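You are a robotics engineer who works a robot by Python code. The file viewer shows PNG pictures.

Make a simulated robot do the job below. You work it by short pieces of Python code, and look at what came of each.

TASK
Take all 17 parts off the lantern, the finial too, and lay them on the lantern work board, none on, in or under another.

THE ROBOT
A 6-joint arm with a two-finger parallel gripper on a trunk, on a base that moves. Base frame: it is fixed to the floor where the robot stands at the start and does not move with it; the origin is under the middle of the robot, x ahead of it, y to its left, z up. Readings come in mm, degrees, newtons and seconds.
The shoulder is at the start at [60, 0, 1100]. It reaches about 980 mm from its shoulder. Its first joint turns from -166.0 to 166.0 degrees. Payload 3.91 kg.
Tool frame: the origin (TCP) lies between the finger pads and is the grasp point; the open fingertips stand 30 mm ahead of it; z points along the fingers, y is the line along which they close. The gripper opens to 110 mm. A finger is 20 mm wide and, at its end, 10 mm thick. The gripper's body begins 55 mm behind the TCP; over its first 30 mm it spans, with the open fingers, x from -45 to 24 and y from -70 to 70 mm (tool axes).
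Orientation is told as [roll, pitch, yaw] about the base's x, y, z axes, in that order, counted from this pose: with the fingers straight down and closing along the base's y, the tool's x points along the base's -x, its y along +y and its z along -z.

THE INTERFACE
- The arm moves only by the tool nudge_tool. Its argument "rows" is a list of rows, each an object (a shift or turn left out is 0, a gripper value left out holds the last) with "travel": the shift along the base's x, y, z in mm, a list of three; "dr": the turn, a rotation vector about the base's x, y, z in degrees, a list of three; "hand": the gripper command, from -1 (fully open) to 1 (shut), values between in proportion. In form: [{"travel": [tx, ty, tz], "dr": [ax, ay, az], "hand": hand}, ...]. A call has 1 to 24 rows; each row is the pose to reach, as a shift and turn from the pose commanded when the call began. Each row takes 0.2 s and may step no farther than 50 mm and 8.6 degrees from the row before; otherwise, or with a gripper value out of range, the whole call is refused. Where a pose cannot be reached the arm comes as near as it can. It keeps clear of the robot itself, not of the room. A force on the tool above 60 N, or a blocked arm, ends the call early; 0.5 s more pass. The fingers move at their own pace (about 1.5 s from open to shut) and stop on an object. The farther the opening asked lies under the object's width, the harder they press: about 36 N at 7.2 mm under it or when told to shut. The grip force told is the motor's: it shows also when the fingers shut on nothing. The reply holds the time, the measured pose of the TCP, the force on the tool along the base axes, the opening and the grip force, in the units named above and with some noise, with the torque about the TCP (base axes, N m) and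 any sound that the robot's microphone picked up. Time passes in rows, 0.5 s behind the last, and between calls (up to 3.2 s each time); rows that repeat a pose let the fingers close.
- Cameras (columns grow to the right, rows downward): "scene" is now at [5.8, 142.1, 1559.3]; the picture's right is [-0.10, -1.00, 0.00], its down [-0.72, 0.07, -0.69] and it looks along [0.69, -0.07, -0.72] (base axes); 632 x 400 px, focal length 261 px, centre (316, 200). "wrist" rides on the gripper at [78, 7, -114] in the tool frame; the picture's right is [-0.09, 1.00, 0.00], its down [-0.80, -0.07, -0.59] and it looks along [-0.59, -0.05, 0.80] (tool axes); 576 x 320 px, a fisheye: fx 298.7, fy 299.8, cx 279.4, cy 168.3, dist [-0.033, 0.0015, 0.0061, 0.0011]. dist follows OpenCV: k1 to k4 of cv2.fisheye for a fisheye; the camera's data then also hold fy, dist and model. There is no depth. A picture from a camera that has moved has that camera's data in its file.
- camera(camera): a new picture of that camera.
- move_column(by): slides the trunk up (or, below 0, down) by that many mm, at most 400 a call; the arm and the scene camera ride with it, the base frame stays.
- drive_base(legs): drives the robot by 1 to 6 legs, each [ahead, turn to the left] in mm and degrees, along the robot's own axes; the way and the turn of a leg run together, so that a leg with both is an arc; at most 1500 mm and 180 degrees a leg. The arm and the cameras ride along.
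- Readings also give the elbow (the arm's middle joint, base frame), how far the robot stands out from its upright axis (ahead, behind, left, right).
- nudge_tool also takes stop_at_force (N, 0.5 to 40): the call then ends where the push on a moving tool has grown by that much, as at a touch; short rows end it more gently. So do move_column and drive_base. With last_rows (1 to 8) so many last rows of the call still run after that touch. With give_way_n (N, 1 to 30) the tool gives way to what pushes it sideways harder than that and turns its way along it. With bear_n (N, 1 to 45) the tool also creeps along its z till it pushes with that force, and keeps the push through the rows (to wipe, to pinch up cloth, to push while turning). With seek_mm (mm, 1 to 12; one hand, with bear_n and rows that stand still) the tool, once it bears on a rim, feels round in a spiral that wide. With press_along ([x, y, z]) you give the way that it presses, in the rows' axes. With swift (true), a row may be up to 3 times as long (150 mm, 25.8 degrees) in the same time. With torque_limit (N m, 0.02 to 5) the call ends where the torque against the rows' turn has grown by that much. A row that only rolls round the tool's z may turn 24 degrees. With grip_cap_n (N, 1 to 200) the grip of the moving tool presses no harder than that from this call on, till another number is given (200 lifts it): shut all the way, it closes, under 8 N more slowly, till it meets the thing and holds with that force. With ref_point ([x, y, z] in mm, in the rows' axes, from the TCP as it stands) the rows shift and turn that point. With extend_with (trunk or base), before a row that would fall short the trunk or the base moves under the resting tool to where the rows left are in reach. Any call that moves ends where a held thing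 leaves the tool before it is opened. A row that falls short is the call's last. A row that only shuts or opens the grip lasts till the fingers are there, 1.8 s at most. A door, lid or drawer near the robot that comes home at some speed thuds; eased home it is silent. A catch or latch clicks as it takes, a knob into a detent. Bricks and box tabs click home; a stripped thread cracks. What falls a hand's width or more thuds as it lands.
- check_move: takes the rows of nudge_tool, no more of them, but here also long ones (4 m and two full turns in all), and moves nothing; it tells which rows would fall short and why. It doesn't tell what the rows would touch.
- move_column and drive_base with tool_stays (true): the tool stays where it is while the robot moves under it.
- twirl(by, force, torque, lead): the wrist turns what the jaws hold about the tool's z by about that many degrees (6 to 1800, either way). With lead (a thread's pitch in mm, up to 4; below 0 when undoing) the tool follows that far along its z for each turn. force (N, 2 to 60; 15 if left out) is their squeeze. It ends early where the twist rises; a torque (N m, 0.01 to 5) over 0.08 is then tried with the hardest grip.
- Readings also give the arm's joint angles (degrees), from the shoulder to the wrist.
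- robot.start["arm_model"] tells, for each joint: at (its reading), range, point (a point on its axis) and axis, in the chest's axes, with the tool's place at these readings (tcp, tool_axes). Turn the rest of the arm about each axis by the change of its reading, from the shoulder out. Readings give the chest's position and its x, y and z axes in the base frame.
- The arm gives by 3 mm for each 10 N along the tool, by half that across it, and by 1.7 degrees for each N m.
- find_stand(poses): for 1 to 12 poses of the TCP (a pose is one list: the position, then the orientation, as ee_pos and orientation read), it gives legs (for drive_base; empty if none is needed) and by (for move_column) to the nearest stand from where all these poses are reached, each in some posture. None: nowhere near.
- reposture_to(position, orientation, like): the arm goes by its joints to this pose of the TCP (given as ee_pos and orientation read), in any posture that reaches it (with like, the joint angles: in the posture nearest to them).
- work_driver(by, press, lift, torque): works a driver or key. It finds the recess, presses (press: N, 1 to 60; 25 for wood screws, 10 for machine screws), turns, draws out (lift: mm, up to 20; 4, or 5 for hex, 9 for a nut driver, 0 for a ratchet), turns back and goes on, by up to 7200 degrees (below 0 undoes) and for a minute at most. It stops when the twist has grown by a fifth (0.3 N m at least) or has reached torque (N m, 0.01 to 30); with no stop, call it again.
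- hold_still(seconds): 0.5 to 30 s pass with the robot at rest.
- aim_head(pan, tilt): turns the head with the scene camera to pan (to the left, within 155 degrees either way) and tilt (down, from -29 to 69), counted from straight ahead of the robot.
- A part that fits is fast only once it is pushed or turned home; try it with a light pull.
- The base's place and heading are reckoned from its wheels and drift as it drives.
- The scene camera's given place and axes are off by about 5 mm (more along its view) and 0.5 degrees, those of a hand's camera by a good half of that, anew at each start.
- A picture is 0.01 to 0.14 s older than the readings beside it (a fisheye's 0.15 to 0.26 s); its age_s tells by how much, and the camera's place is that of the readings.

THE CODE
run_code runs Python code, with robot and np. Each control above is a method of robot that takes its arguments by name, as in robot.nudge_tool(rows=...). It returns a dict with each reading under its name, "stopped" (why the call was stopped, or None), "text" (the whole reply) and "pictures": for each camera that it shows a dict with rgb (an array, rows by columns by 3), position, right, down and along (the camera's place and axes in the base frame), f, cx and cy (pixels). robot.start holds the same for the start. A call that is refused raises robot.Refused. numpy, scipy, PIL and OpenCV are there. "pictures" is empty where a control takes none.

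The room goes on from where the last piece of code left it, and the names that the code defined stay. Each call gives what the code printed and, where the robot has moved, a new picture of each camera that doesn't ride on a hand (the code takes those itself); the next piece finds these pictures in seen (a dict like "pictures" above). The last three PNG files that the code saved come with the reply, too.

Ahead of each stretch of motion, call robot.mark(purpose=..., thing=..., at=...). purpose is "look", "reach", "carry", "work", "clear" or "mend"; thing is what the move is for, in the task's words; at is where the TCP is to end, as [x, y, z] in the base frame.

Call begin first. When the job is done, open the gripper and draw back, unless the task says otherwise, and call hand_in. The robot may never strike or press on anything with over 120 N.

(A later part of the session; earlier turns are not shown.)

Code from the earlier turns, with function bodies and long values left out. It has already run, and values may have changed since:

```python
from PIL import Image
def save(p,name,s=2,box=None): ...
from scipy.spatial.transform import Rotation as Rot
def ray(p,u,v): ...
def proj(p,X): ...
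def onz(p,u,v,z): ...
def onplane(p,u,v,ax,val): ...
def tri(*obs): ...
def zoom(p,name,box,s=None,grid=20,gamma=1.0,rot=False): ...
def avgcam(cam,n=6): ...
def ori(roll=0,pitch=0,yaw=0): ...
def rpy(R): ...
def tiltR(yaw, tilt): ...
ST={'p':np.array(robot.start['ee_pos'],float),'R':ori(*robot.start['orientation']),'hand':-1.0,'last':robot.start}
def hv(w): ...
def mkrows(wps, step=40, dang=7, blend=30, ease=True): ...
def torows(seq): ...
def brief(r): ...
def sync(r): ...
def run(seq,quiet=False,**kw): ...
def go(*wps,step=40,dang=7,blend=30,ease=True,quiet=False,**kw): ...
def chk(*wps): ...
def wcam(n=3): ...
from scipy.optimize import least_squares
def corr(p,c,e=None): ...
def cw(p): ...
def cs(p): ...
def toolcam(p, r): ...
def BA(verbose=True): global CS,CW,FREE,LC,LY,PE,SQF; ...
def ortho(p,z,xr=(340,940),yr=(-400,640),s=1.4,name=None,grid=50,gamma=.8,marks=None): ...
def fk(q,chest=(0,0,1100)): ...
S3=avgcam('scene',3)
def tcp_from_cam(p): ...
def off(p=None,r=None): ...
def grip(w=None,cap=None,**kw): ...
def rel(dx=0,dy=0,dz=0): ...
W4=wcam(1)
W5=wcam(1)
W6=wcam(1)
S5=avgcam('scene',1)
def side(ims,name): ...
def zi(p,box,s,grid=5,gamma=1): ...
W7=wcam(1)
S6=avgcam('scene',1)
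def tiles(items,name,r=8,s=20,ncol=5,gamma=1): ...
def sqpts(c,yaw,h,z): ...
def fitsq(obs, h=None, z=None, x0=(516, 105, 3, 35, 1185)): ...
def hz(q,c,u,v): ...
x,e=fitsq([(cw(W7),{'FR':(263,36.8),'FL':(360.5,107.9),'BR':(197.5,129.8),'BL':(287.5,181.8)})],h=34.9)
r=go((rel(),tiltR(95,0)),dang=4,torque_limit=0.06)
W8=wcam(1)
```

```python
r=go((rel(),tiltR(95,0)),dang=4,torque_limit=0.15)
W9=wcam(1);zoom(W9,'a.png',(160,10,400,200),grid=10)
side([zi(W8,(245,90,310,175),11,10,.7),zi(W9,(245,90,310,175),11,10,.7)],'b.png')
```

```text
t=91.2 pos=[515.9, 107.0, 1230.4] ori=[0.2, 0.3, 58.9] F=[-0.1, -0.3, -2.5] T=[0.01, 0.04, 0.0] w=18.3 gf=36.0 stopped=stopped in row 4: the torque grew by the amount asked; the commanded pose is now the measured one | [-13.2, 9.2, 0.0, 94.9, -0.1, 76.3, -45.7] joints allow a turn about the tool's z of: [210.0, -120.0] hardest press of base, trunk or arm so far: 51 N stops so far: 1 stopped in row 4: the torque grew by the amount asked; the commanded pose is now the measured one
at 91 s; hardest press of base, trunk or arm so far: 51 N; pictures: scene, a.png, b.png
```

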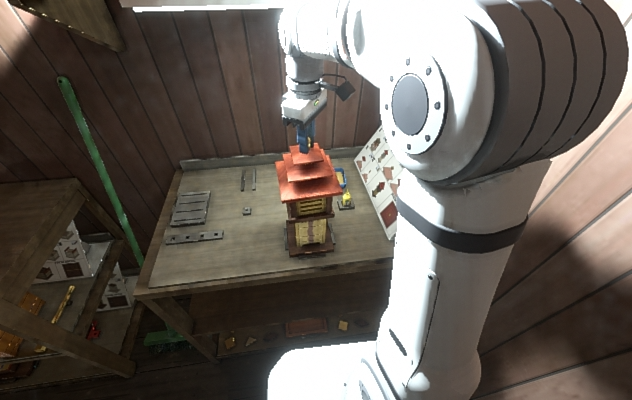

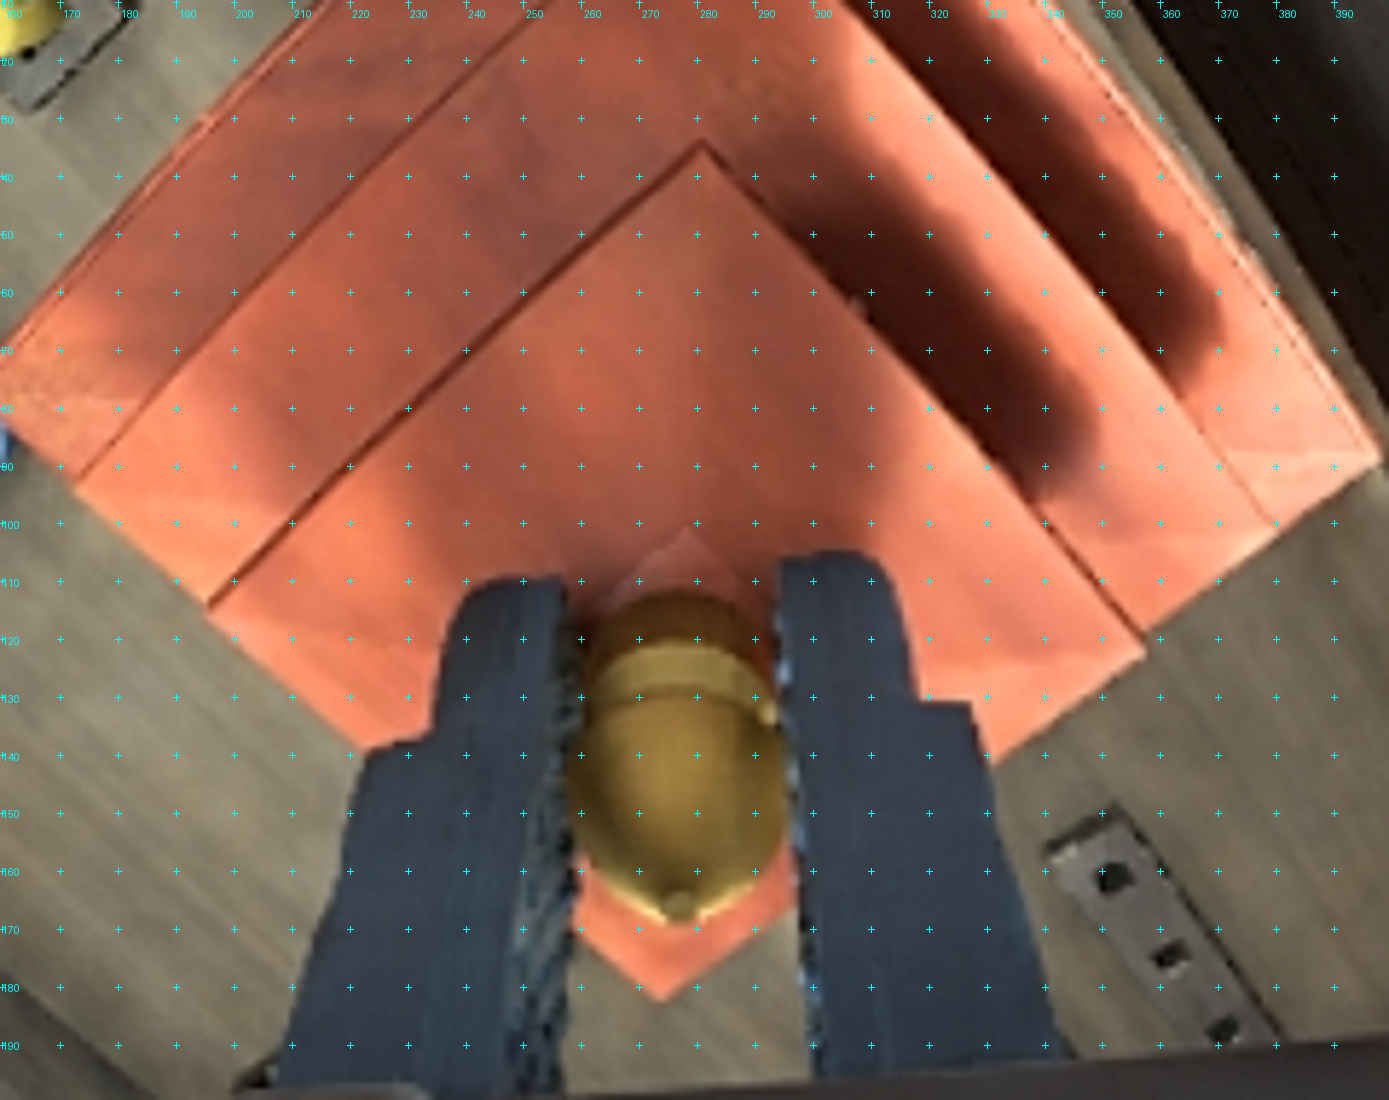

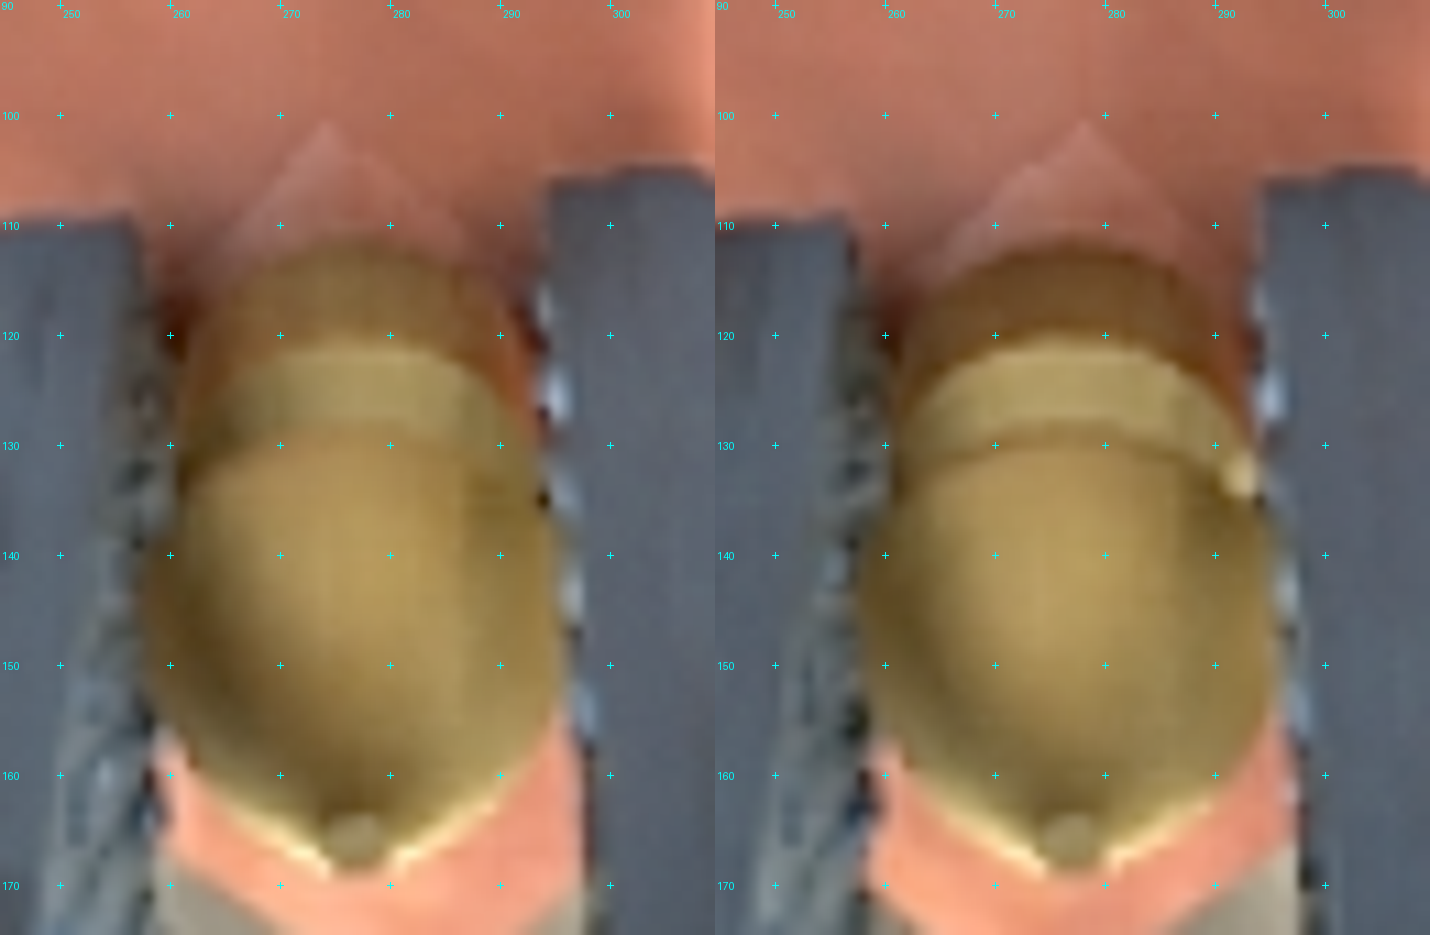

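```python
def rise(p,d,tip):
    x,e=fitsq([(cw(p),d)],h=34.9);print(x,e,'tip over eave',round(hz(cw(p),x,*tip)-x[4],2))
rise(W9,{'FR':(280.7,34.6),'FL':(357.8,122.3),'BR':(195.2,115.6),'BL':(273.6,182.6)},(276.7,166))
robot.mark(purpose='work',thing='finial',at=list(rel(dz=2.5)))
seq=mkrows([(rel(dz=1.5),tiltR(66,0)),(rel(dz=2.5),tiltR(149,0))],dang=6,blend=0)
r=run(seq,torque_limit=0.25)
W10=wcam(1);zoom(W10,'a.png',(160,10,400,200),grid=10)
side([zi(W9,(245,90,310,175),11,10,.7),zi(W10,(245,90,310,175),11,10,.7)],'b.png')
```

```text
[ 515.24  107.65    6.04   34.9  1187.43] 0.44 tip over eave 48.68
t=96.9 pos=[517.3, 106.0, 1231.8] ori=[0.0, 0.0, 148.7] F=[1.1, -0.9, -3.3] T=[0.01, -0.03, 0.0] w=18.0 gf=35.8 stopped=None | [-13.1, 9.0, 0.0, 94.7, 0.0, 76.3, -135.6] joints allow a turn about the tool's z of: [300.0, -30.0] hardest press of base, trunk or arm so far: 51 N stops so far: 1
at 97 s; hardest press of base, trunk or arm so far: 51 N; pictures: scene, a.png, b.png
```

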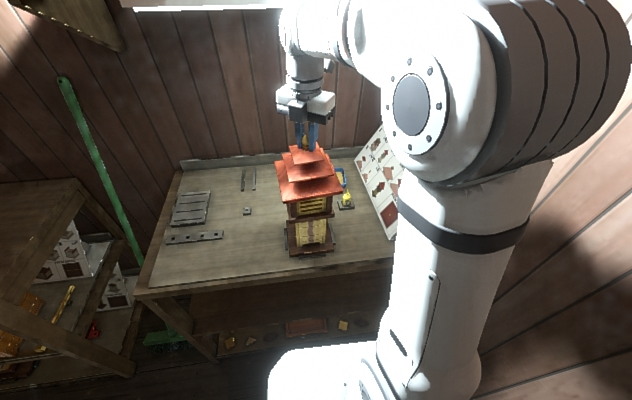

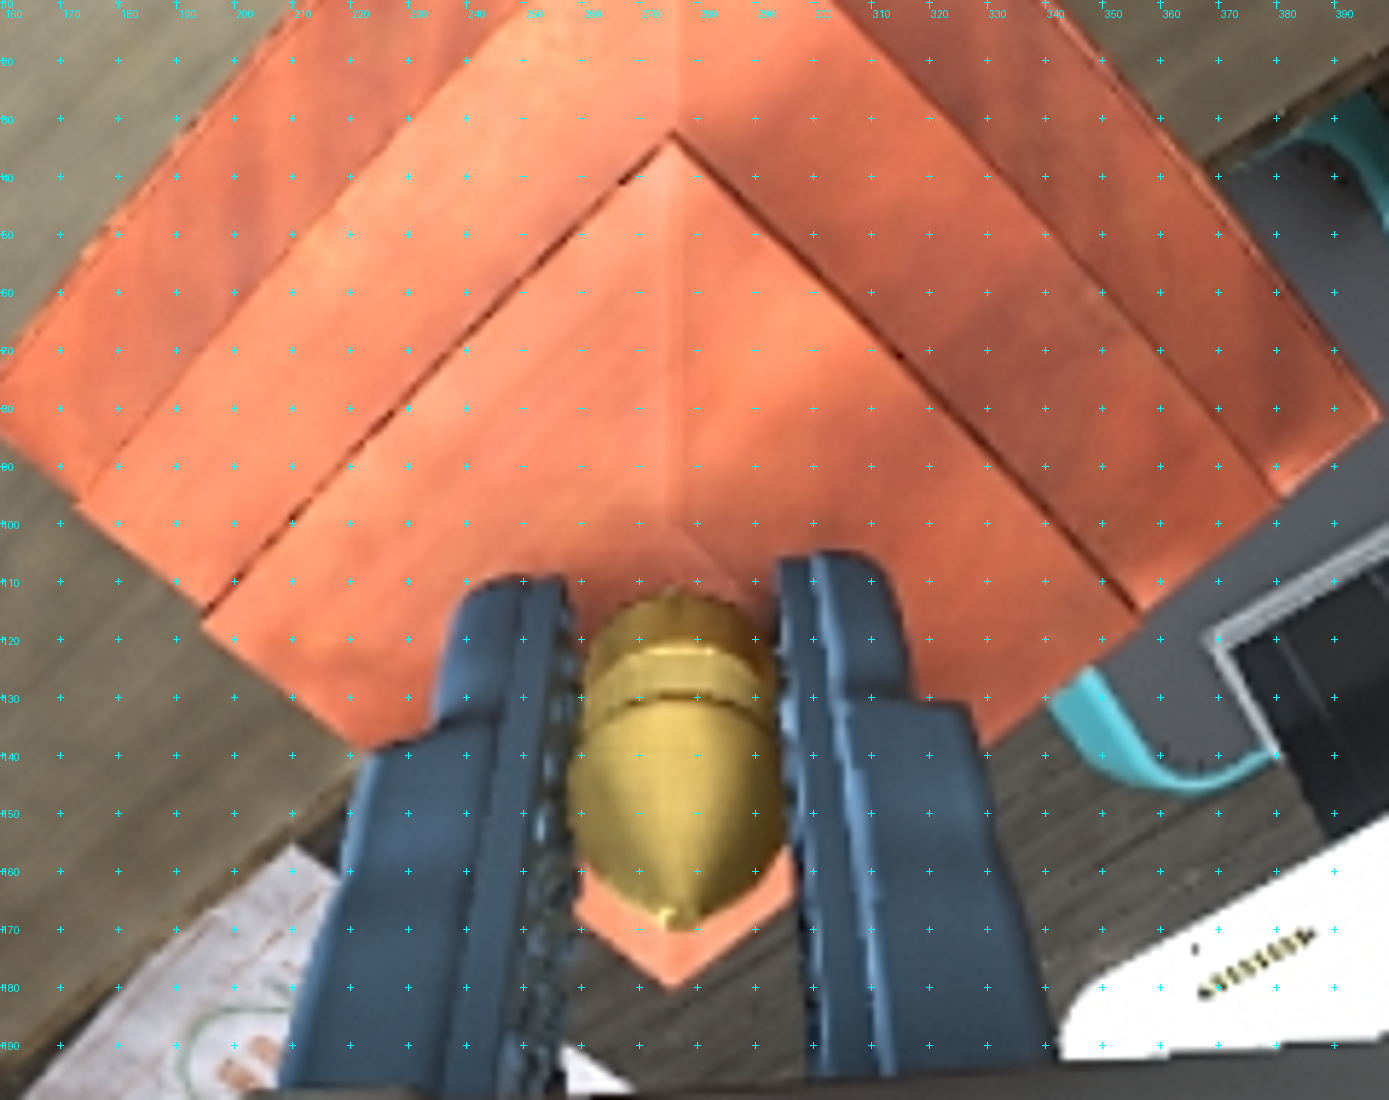

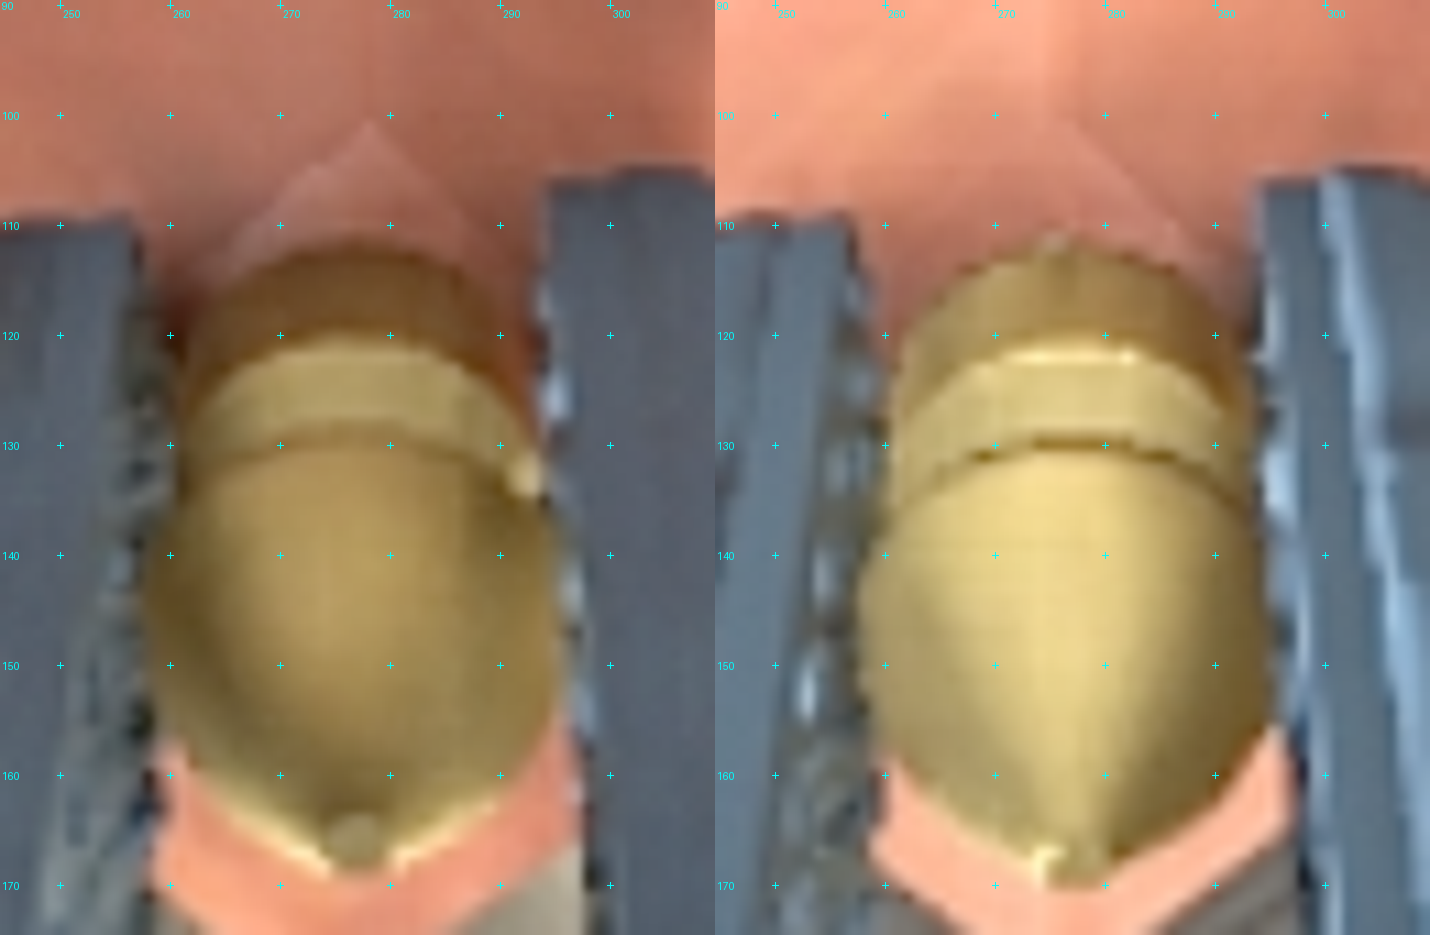

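```python
tiles([(W9,281,35),(W9,358,122),(W9,195,116),(W9,274,182),(W9,277,166),
       (W10,276,33),(W10,357,116),(W10,194,118),(W10,275,180),(W10,277,167)],'a.png',gamma=.7)
rise(W10,{'BR':(275.7,33.6),'FR':(357,116.7),'BL':(193.7,117.8),'FL':(275.3,180.6)},(276.9,167.3))
S7=avgcam('scene',1);side([zi(p,(286,128,326,168),14) for p in (S3,S6,S7)],'b.png')
```

```text
[ 513.49  106.67    8.47   34.9  1187.64] 0.62 tip over eave 51.03
at 97 s; hardest press of base, trunk or arm so far: 51 N; pictures: a.png, b.png
```

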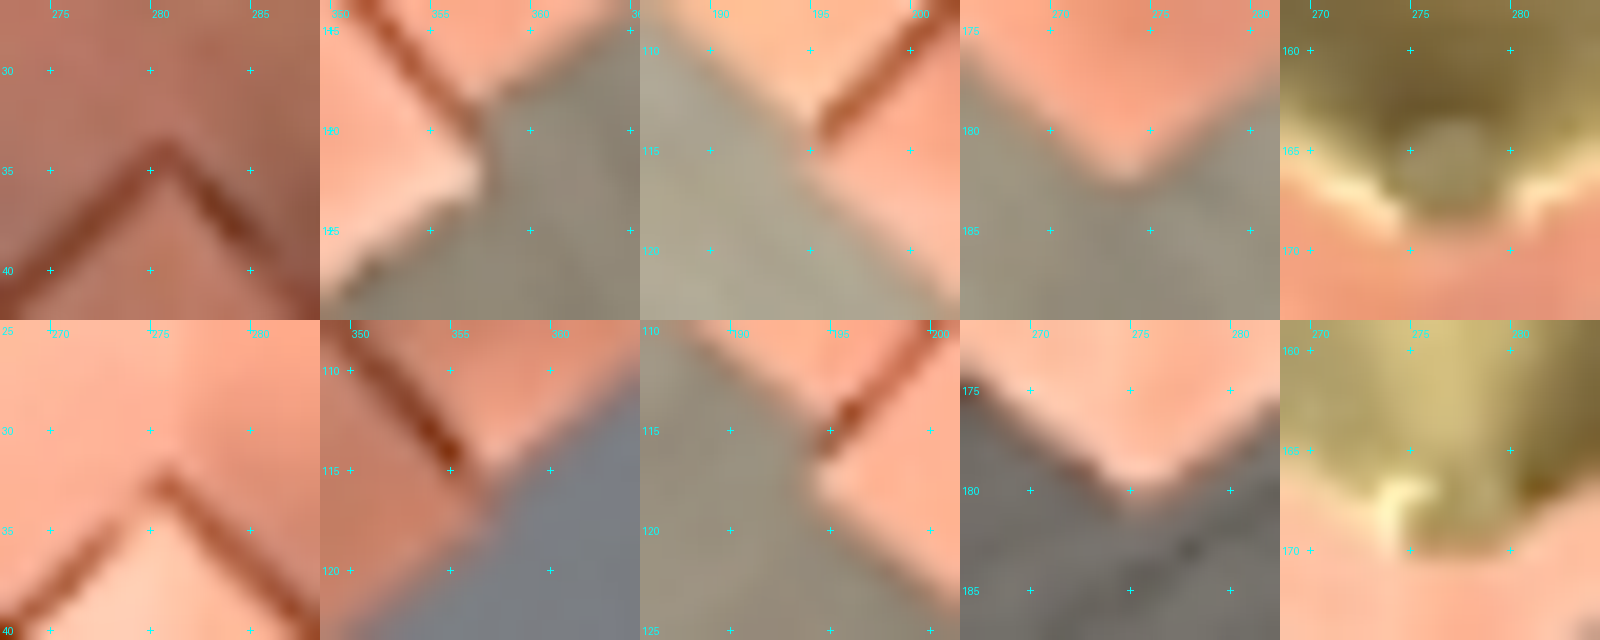

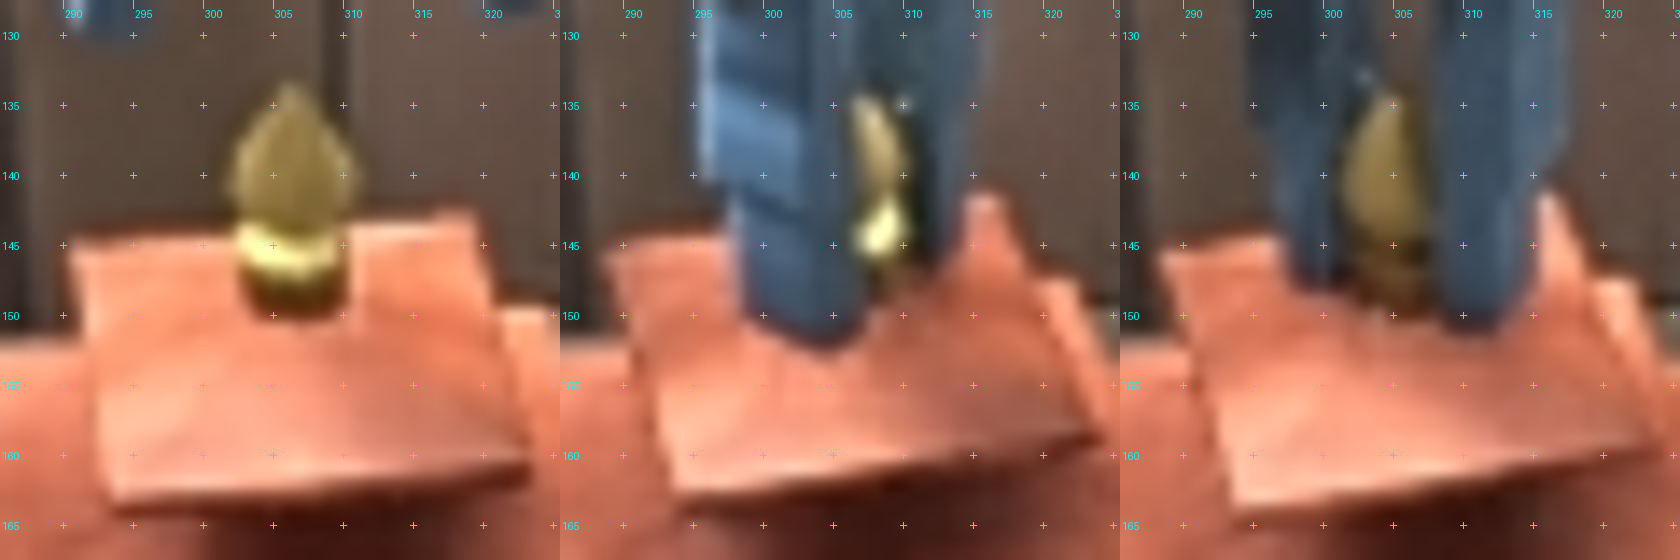

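```python
robot.mark(purpose='work',thing='finial',at=[516.3,106,1232.5])
go((rel(dz=-1),None,hv(28)),ease=False,quiet=True)
def spin(y0,y1,p1,dang=20,**kw):
    n=int(np.ceil(abs(y1-y0)/dang));p0=ST['p'].copy()
    seq=[(p0+(np.array(p1)-p0)*(i+1)/n,tiltR(y0+(y1-y0)*(i+1)/n,0),ST['hand']) for i in range(n)]
    k=max(1,int(170//(abs(y1-y0)/n)))
    while seq:
        r=run(seq[:k],quiet=len(seq)>k,**kw);seq=seq[k:]
        if r['stopped']: break
    return r
r=spin(149,-128,ST['p'],dang=20)
W11=wcam(1);zoom(W11,'a.png',(160,10,400,200),grid=10)
S8=avgcam('scene',1);side([zi(p,(286,128,326,168),14) for p in (S3,S5,S8)],'b.png')
```

```text
t=101.7 pos=[515.5, 106.5, 1232.9] ori=[-0.2, -0.1, -128.4] F=[0.2, 0.2, -0.6] T=[-0.03, 0.0, -0.02] w=28.1 gf=0.1 stopped=None | [-13.1, 9.0, 0.0, 94.6, 0.1, 76.6, 141.5] joints allow a turn about the tool's z of: [30.0, -310.0] hardest press of base, trunk or arm so far: 51 N stops so far: 1
at 102 s; hardest press of base, trunk or arm so far: 51 N; pictures: scene, a.png, b.png
```

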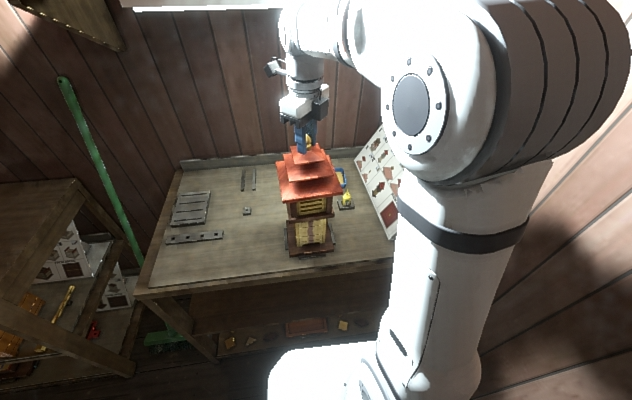

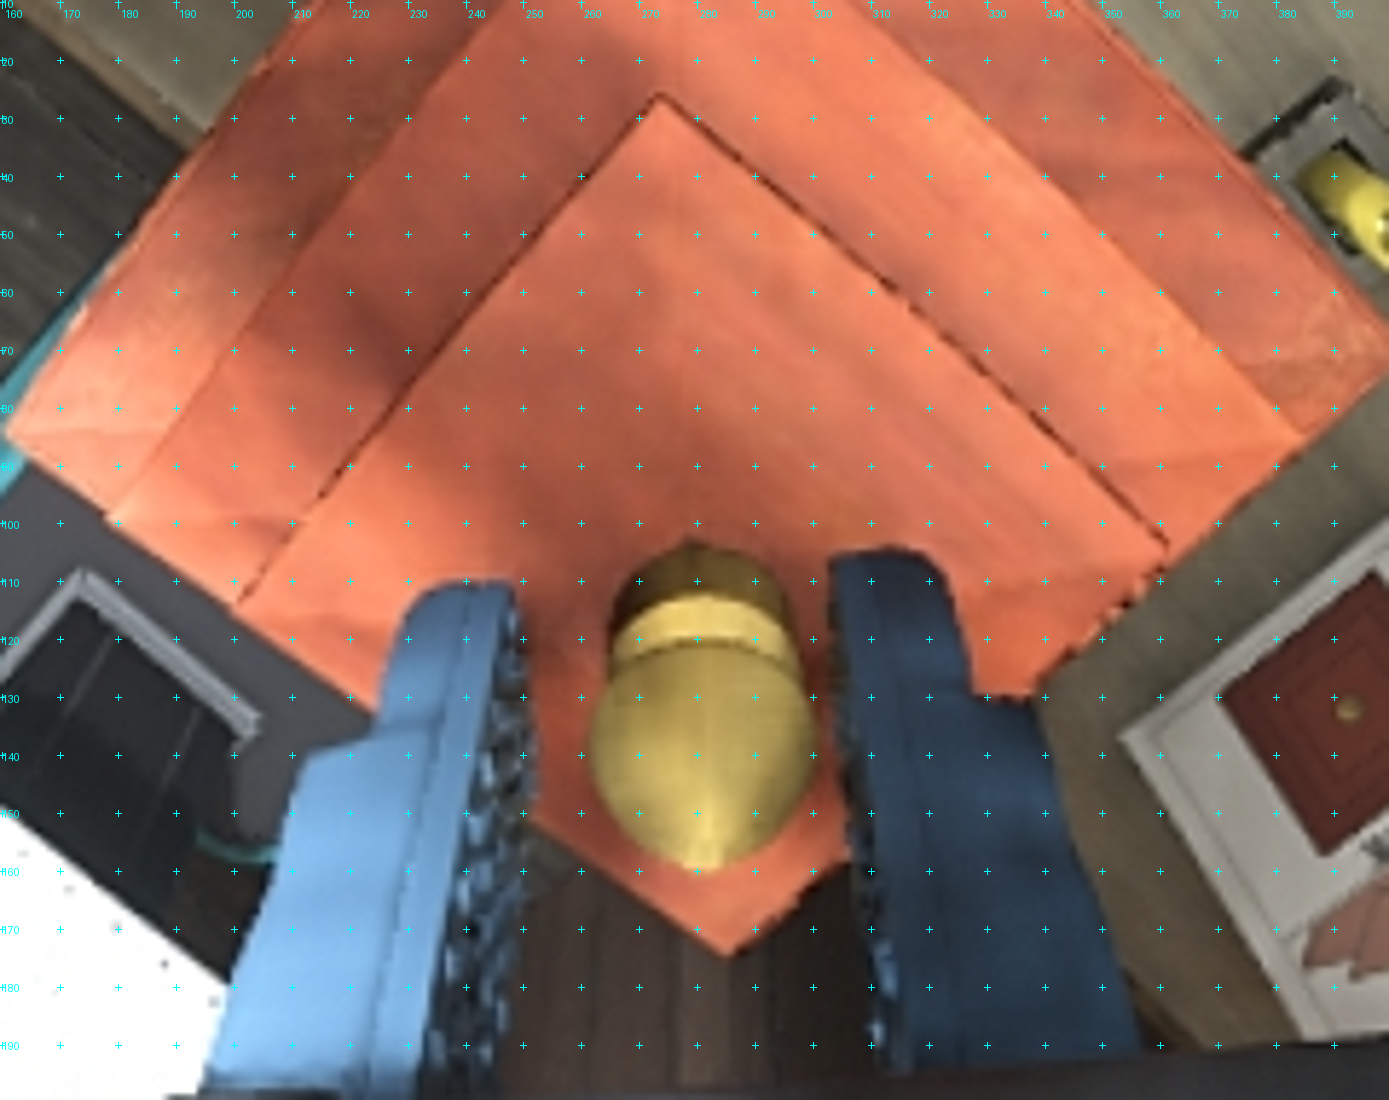

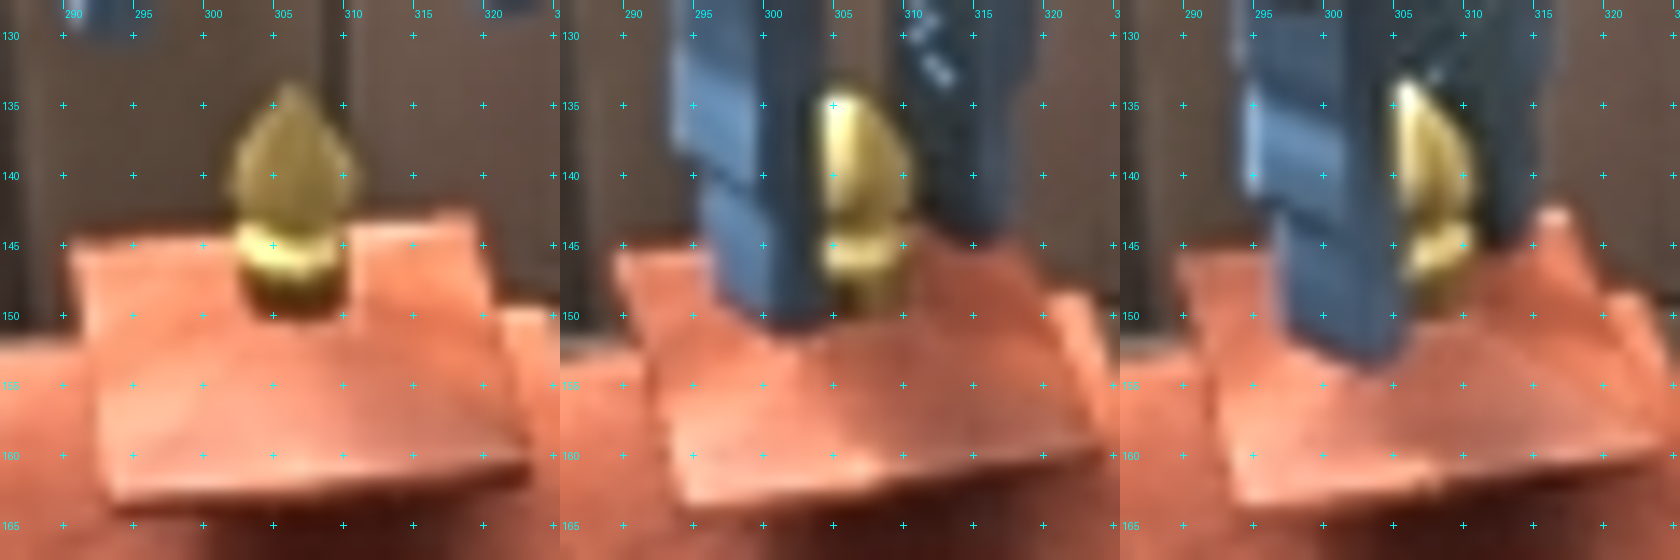

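```python
tiles([(W11,273,26),(W11,362,105),(W11,200,114),(W11,285,174),(W11,281,157),(W11,279,104),(W10,276,111),(W9,277,111),(W6,280,105),(W7,276,111)],'a.png',gamma=.7)
rise(W11,{'BL':(273.5,26.3),'BR':(362,104.5),'FL':(199.7,114.3),'FR':(285.2,174.7)},(280.8,157.5))
print(off(W11),tcp_from_cam(W11))
print(np.linalg.inv(ST['R'].as_matrix())@(onz(cw(W11),280.8,157.5,1236.5)-tcp_from_cam(W11)[0]))
```

```text
[ 516.53  106.54    5.56   34.9  1185.93] 0.53 tip over eave 50.88
[1.4 0.2 1.1] (array([ 514.1,  106.3, 1231.8]), array([-2.0000e-02, -3.8000e-01, -1.2828e+02]))
[ 1.45003439  1.95677982 -4.7       ]
at 102 s; hardest press of base, trunk or arm so far: 51 N; pictures: a.png
```

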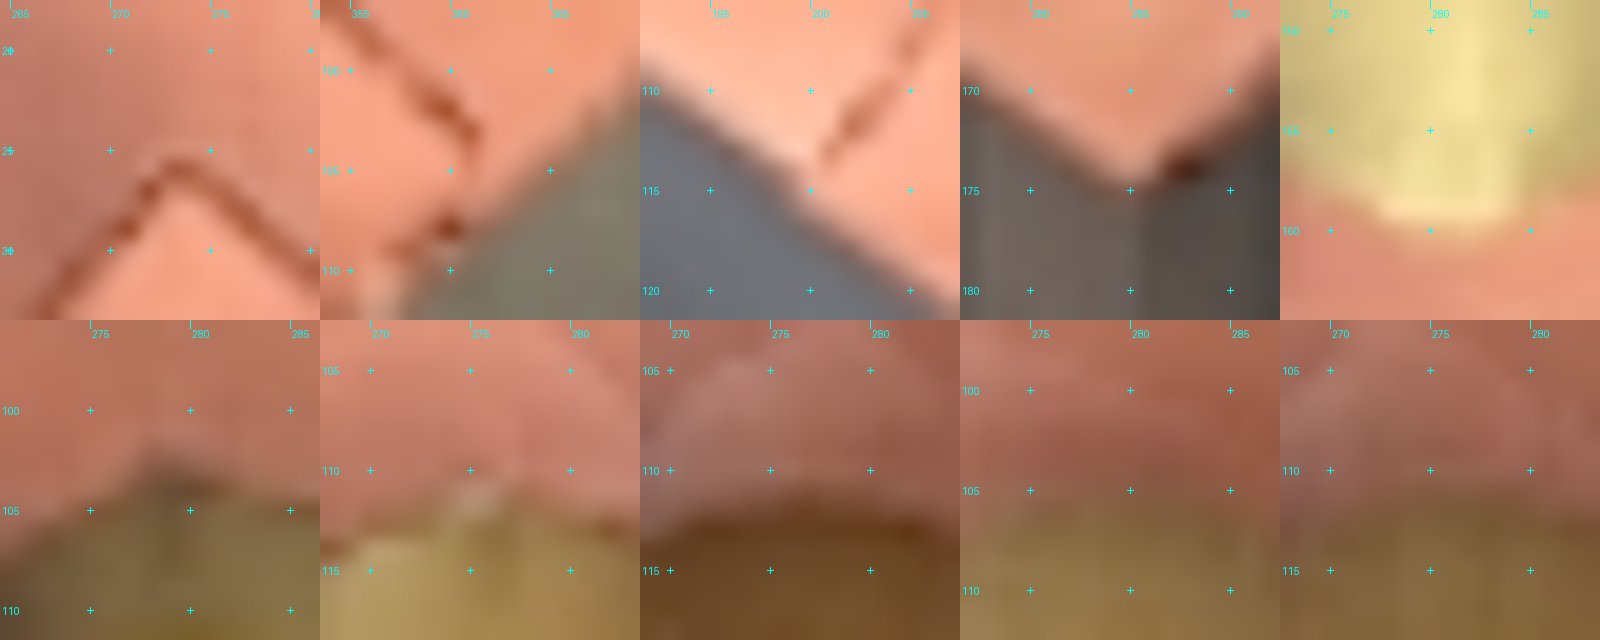

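```python
sync(ST['last'])
go((rel(2.0,.2,0),),ease=False,quiet=True)
grip(cap=36)
robot.mark(purpose='work',thing='finial',at=list(rel(dz=5)))
p0=ST['p'].copy()
def twist(y0,y1,dz0,dz1,dang=10,**kw):
    n=int(np.ceil(abs(y1-y0)/dang));p0=ST['p'].copy()
    seq=[(p0+[0,0,dz0+(dz1-dz0)*(i+1)/n],tiltR(y0+(y1-y0)*(i+1)/n,0),ST['hand']) for i in range(n)]
    return run(seq,**kw)
r=twist(-128,10,1.2,3,dang=8,torque_limit=0.3)
if not r['stopped']: r=twist(10,149,0,2,dang=8,torque_limit=0.3)
W12=wcam(1);zoom(W12,'a.png',(160,10,400,200),grid=10)
S8=avgcam('scene',1);side([zi(p,(286,122,326,168),14) for p in (S3,S7,S8)],'b.png')
```

```text
t=102.7 pos=[517.7, 106.1, 1231.8] ori=[-0.3, -0.2, -128.2] F=[0.4, -0.7, -0.3] T=[0.03, -0.05, 0.0] w=17.8 gf=35.7 stopped=None | [-13.1, 9.3, 0.0, 94.4, 0.1, 76.6, 141.2] mean force: [-0.04, -0.26, -0.15] joints allow a turn about the tool's z of: [30.0, -310.0] hardest press of base, trunk or arm so far: 51 N stops so far: 1
t=109.0 pos=[518.1, 107.0, 1234.6] ori=[0.0, 0.2, 10.0] F=[0.2, -0.8, -5.1] T=[0.0, 0.01, -0.02] w=18.4 gf=35.9 stopped=None | [-13.1, 9.3, 0.0, 94.1, 0.0, 76.8, 3.1] joints allow a turn about the tool's z of: [170.0, -170.0] hardest press of base, trunk or arm so far: 51 N stops so far: 1
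t=115.4 pos=[517.7, 106.7, 1236.8] ori=[0.2, 0.0, 149.2] F=[-0.1, 0.1, -4.3] T=[0.03, -0.02, -0.02] w=17.9 gf=36.0 stopped=None | [-13.2, 9.2, 0.0, 93.8, -0.2, 77.1, -135.9] joints allow a turn about the tool's z of: [300.0, -30.0] hardest press of base, trunk or arm so far: 51 N stops so far: 1
at 115 s; hardest press of base, trunk or arm so far: 51 N; pictures: scene, a.png, b.png
```

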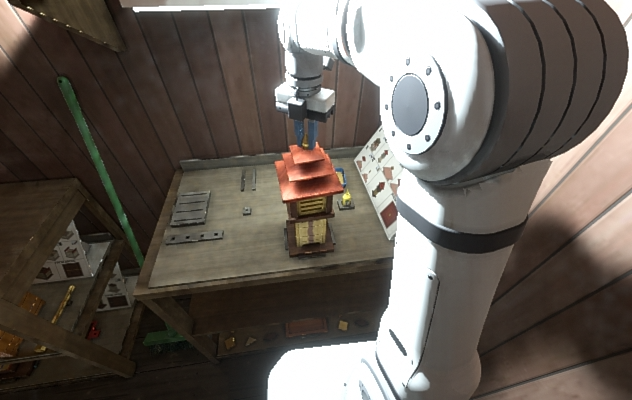

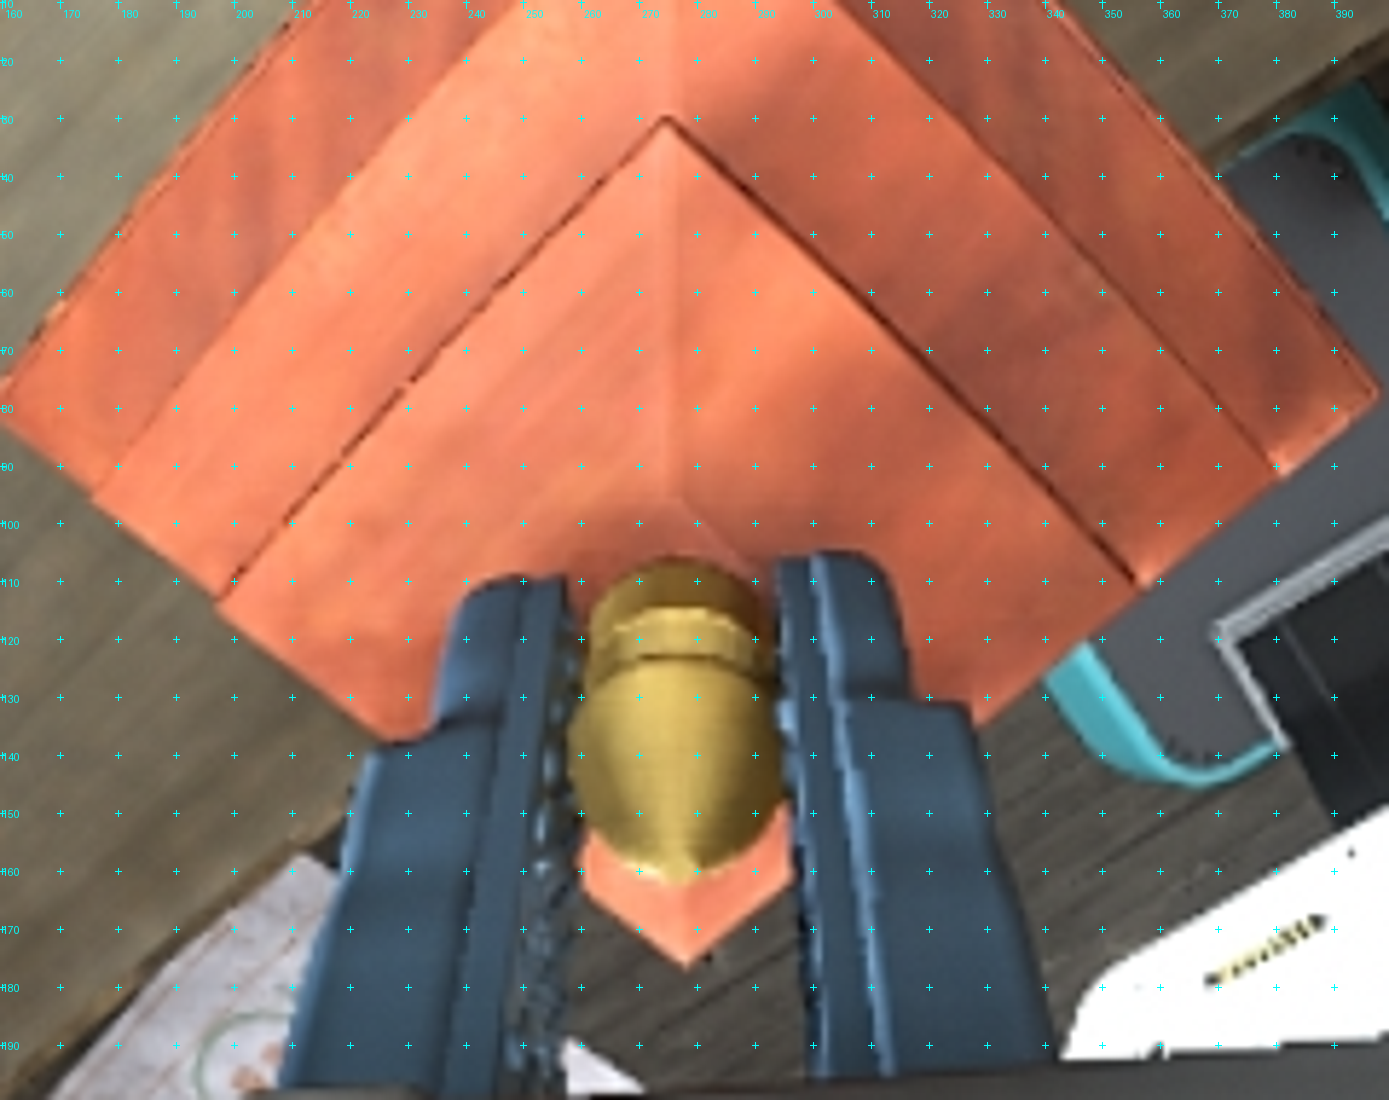

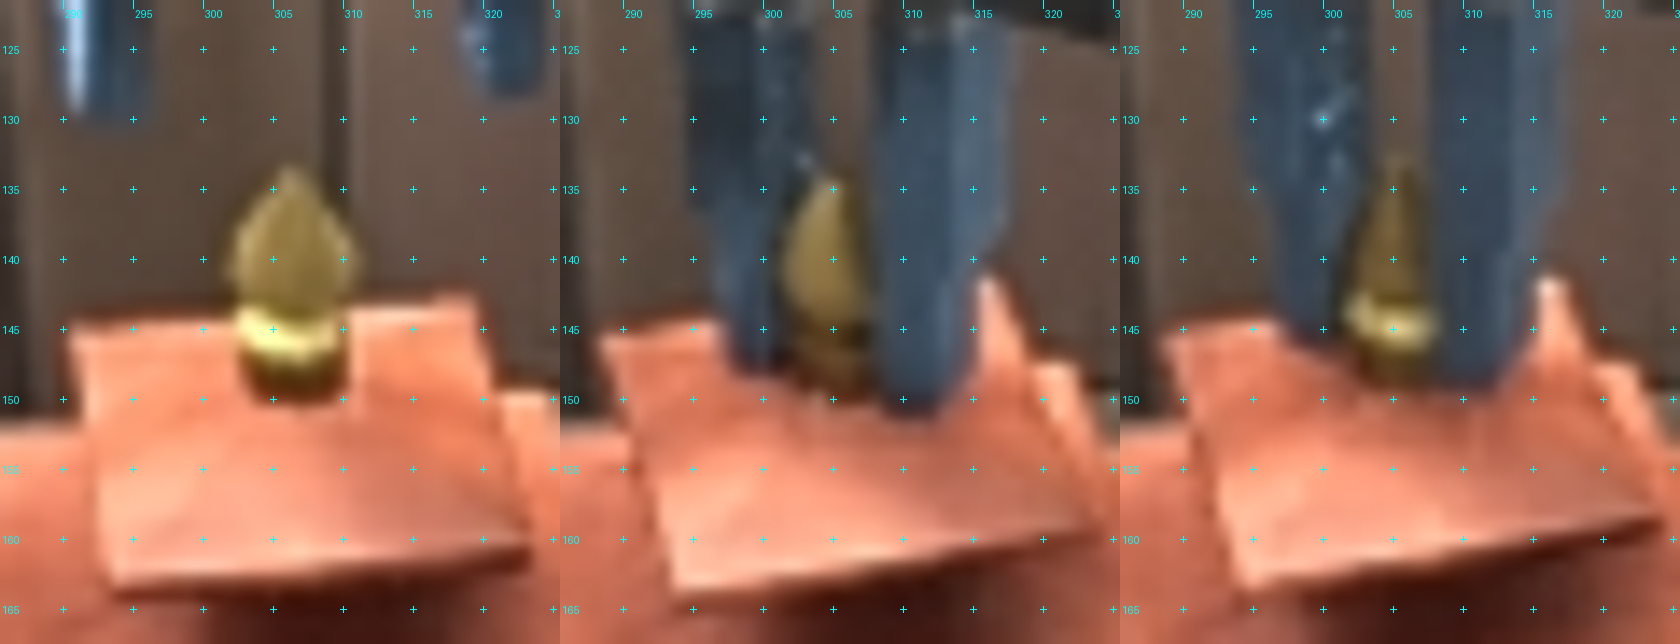

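```python
def fit6(q,d):
    H={'r1':(74,-71.1),'r2':(53,-33.5),'r3':(34.9,0)}
    L=np.array([sqpts((0,0),0,*H[n[:2]])[n[2:]] for n in d])
    def res(x): return (proj(q,Rot.from_rotvec(np.radians(x[3:])).apply(L)+x[:3])-np.array(list(d.values()))).ravel()
    s=least_squares(res,[516,106,1186,0,0,5.]);return s.x,np.abs(s.fun).max()
def rise6(p,d,pts):
    q=cw(p);x,e=fit6(q,d);R=Rot.from_rotvec(np.radians(x[3:]));out=[]
    for (u,v),rad in pts:
        o,dd=ray(q,u,v);o=R.inv().apply(o-x[:3]);dd=R.inv().apply(dd)
        t=-(o[:2]@dd[:2])/(dd[:2]@dd[:2])-rad/np.linalg.norm(dd[:2]);out.append(round((o+t*dd)[2],1))
    t,_=tcp_from_cam(p)
    print(x.round(1),round(e,1),'tip, base, collar top over eave',out,'tcp over eave',round(t[2]-x[2],1))
rise6(W5,{'r3FL':(336.7,53.2),'r3FR':(209.7,64.7),'r3BL':(335.8,158.8),'r2FR':(187.8,29),'r2BL':(351,152),'r1BL':(363.5,146.3)},[((276,163.8),0),((276,108.4),8.6),((276,117.5),8.6)])
rise6(W9,{'r3FR':(280.7,35),'r3FL':(357.8,122.3),'r3BR':(194.8,115.8),'r3BL':(273.6,182.6),'r2FL':(380.5,100.5),'r2BR':(172.3,94.5),'r1FL':(398.7,89)},[((276.7,166),0),((276.5,111.3),8.6),((276.5,120.5),8.6)])
rise6(W10,{'r3BR':(275.7,33.6),'r3FR':(357,116.7),'r3BL':(193.7,117.8),'r3FL':(275.3,180.6),'r2FR':(381.5,95.5),'r2BL':(172.3,97.3),'r1FR':(398.2,82)},[((276.9,167.3),0),((276.5,112),8.6),((276.5,121.3),8.6)])
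rise6(W11,{'r3BL':(273.5,26.6),'r3BR':(362,105),'r3FL':(199.7,114.6),'r3FR':(285.2,175),'r2BR':(385.5,86),'r2FL':(177.5,99),'r1FL':(160.3,85)},[((280.8,157.5),0),((280,103.8),8.6),((280.5,112.2),8.6)])
rise6(W12,{'r3BR':(274.8,30.6),'r3FR':(357,111.7),'r3BL':(196.5,114.2),'r3FL':(278,177),'r2FR':(381.5,92),'r2BL':(174.8,95.5),'r1FR':(398,78.5)},[((276.7,159.8),0),((276.5,105.5),8.6),((276.5,114.5),8.6)])
side([zi(W10,(245,90,310,175),11,10,.7),zi(W12,(245,90,310,175),11,10,.7)],'b.png')
```

```text
[ 5.1550e+02  1.0630e+02  1.2153e+03 -5.0000e-01 -1.0000e-01  2.2000e+00] 0.6 tip, base, collar top over eave [np.float64(49.3), np.float64(9.9), np.float64(20.9)] tcp over eave 42.5
[ 5.1520e+02  1.0760e+02  1.1875e+03 -2.0000e-01  3.0000e-01  6.2000e+00] 2.1 tip, base, collar top over eave [np.float64(48.4), np.float64(9.7), np.float64(20.6)] tcp over eave 42.9
[ 5.1350e+02  1.0640e+02  1.1879e+03 -2.0000e-01 -5.0000e-01  8.5000e+00] 1.3 tip, base, collar top over eave [np.float64(50.4), np.float64(12.5), np.float64(23.1)] tcp over eave 43.4
[ 5.1630e+02  1.0640e+02  1.1861e+03 -9.0000e-01  2.0000e-01  5.6000e+00] 0.8 tip, base, collar top over eave [np.float64(51.3), np.float64(12.4), np.float64(23.0)] tcp over eave 45.7
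[ 5.1540e+02  1.0630e+02  1.1891e+03 -2.0000e-01  4.0000e-01  1.0000e+01] 1.4 tip, base, collar top over eave [np.float64(50.6), np.float64(10.2), np.float64(21.6)] tcp over eave 47.1
at 115 s; hardest press of base, trunk or arm so far: 51 N; pictures: b.png
```

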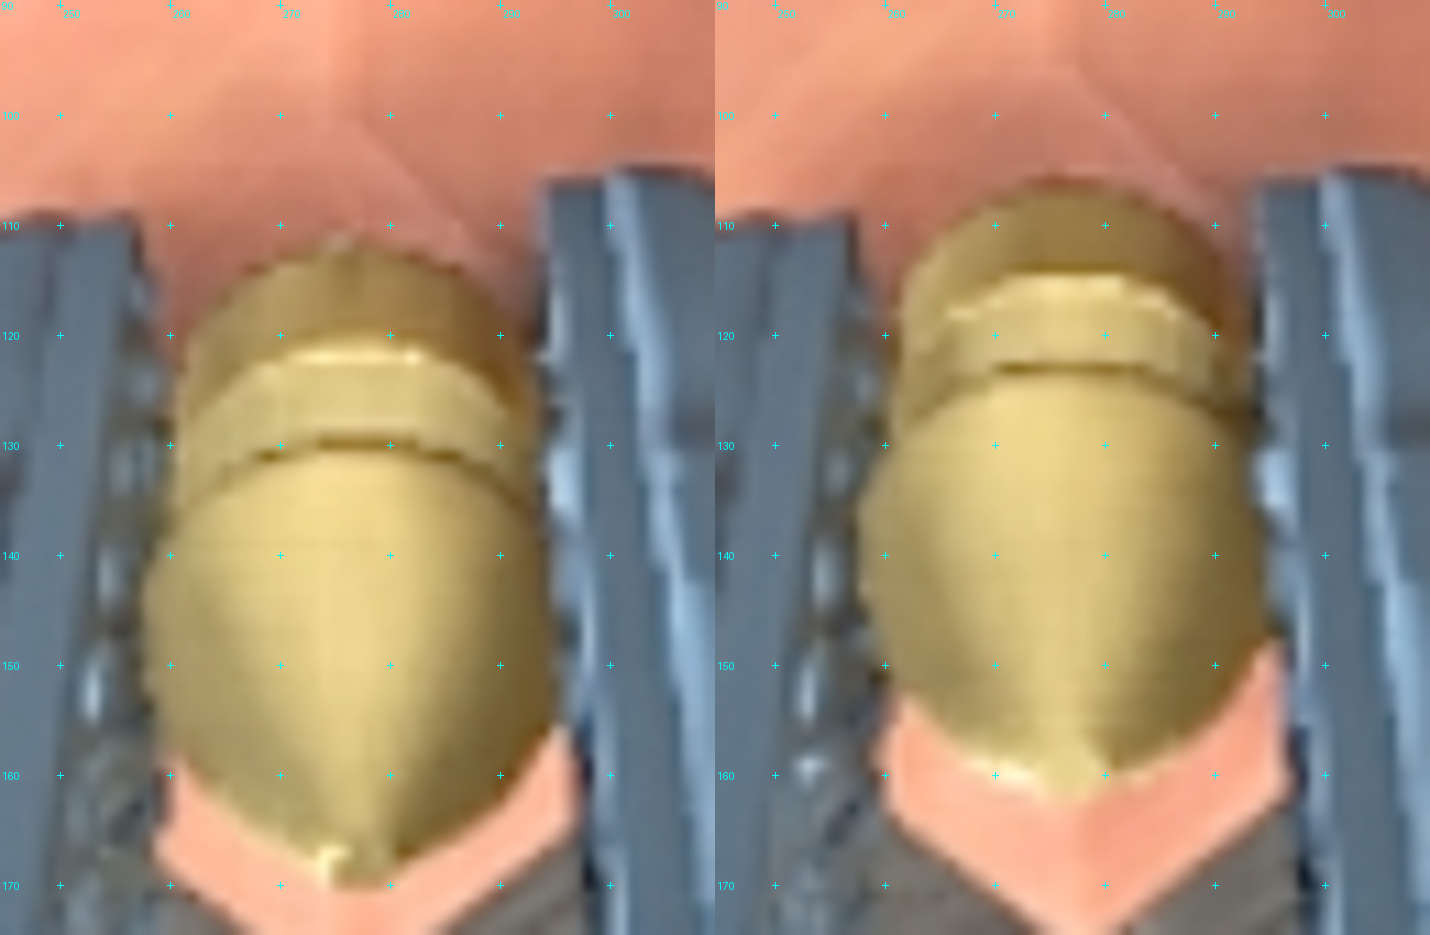

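```python
robot.mark(purpose='work',thing='finial',at=list(rel(dz=-2)))
r=twist(149,69,-1,-2,dang=5,torque_limit=0.11)
W13=wcam(1);zoom(W13,'a.png',(160,10,400,200),grid=10)
```

```text
t=116.6 pos=[518.8, 106.9, 1233.9] ori=[0.1, 0.1, 139.0] F=[0.2, -1.2, -2.6] T=[0.03, 0.01, -0.02] w=17.9 gf=36.4 stopped=stopped in row 4: the torque grew by the amount asked; the commanded pose is now the measured one | [-13.2, 9.3, 0.0, 94.1, -0.2, 76.8, -125.8] joints allow a turn about the tool's z of: [290.0, -40.0] hardest press of base, trunk or arm so far: 51 N stops so far: 1 stopped in row 4: the torque grew by the amount asked; the commanded pose is now the measured one
at 117 s; hardest press of base, trunk or arm so far: 51 N; pictures: scene, a.png
```

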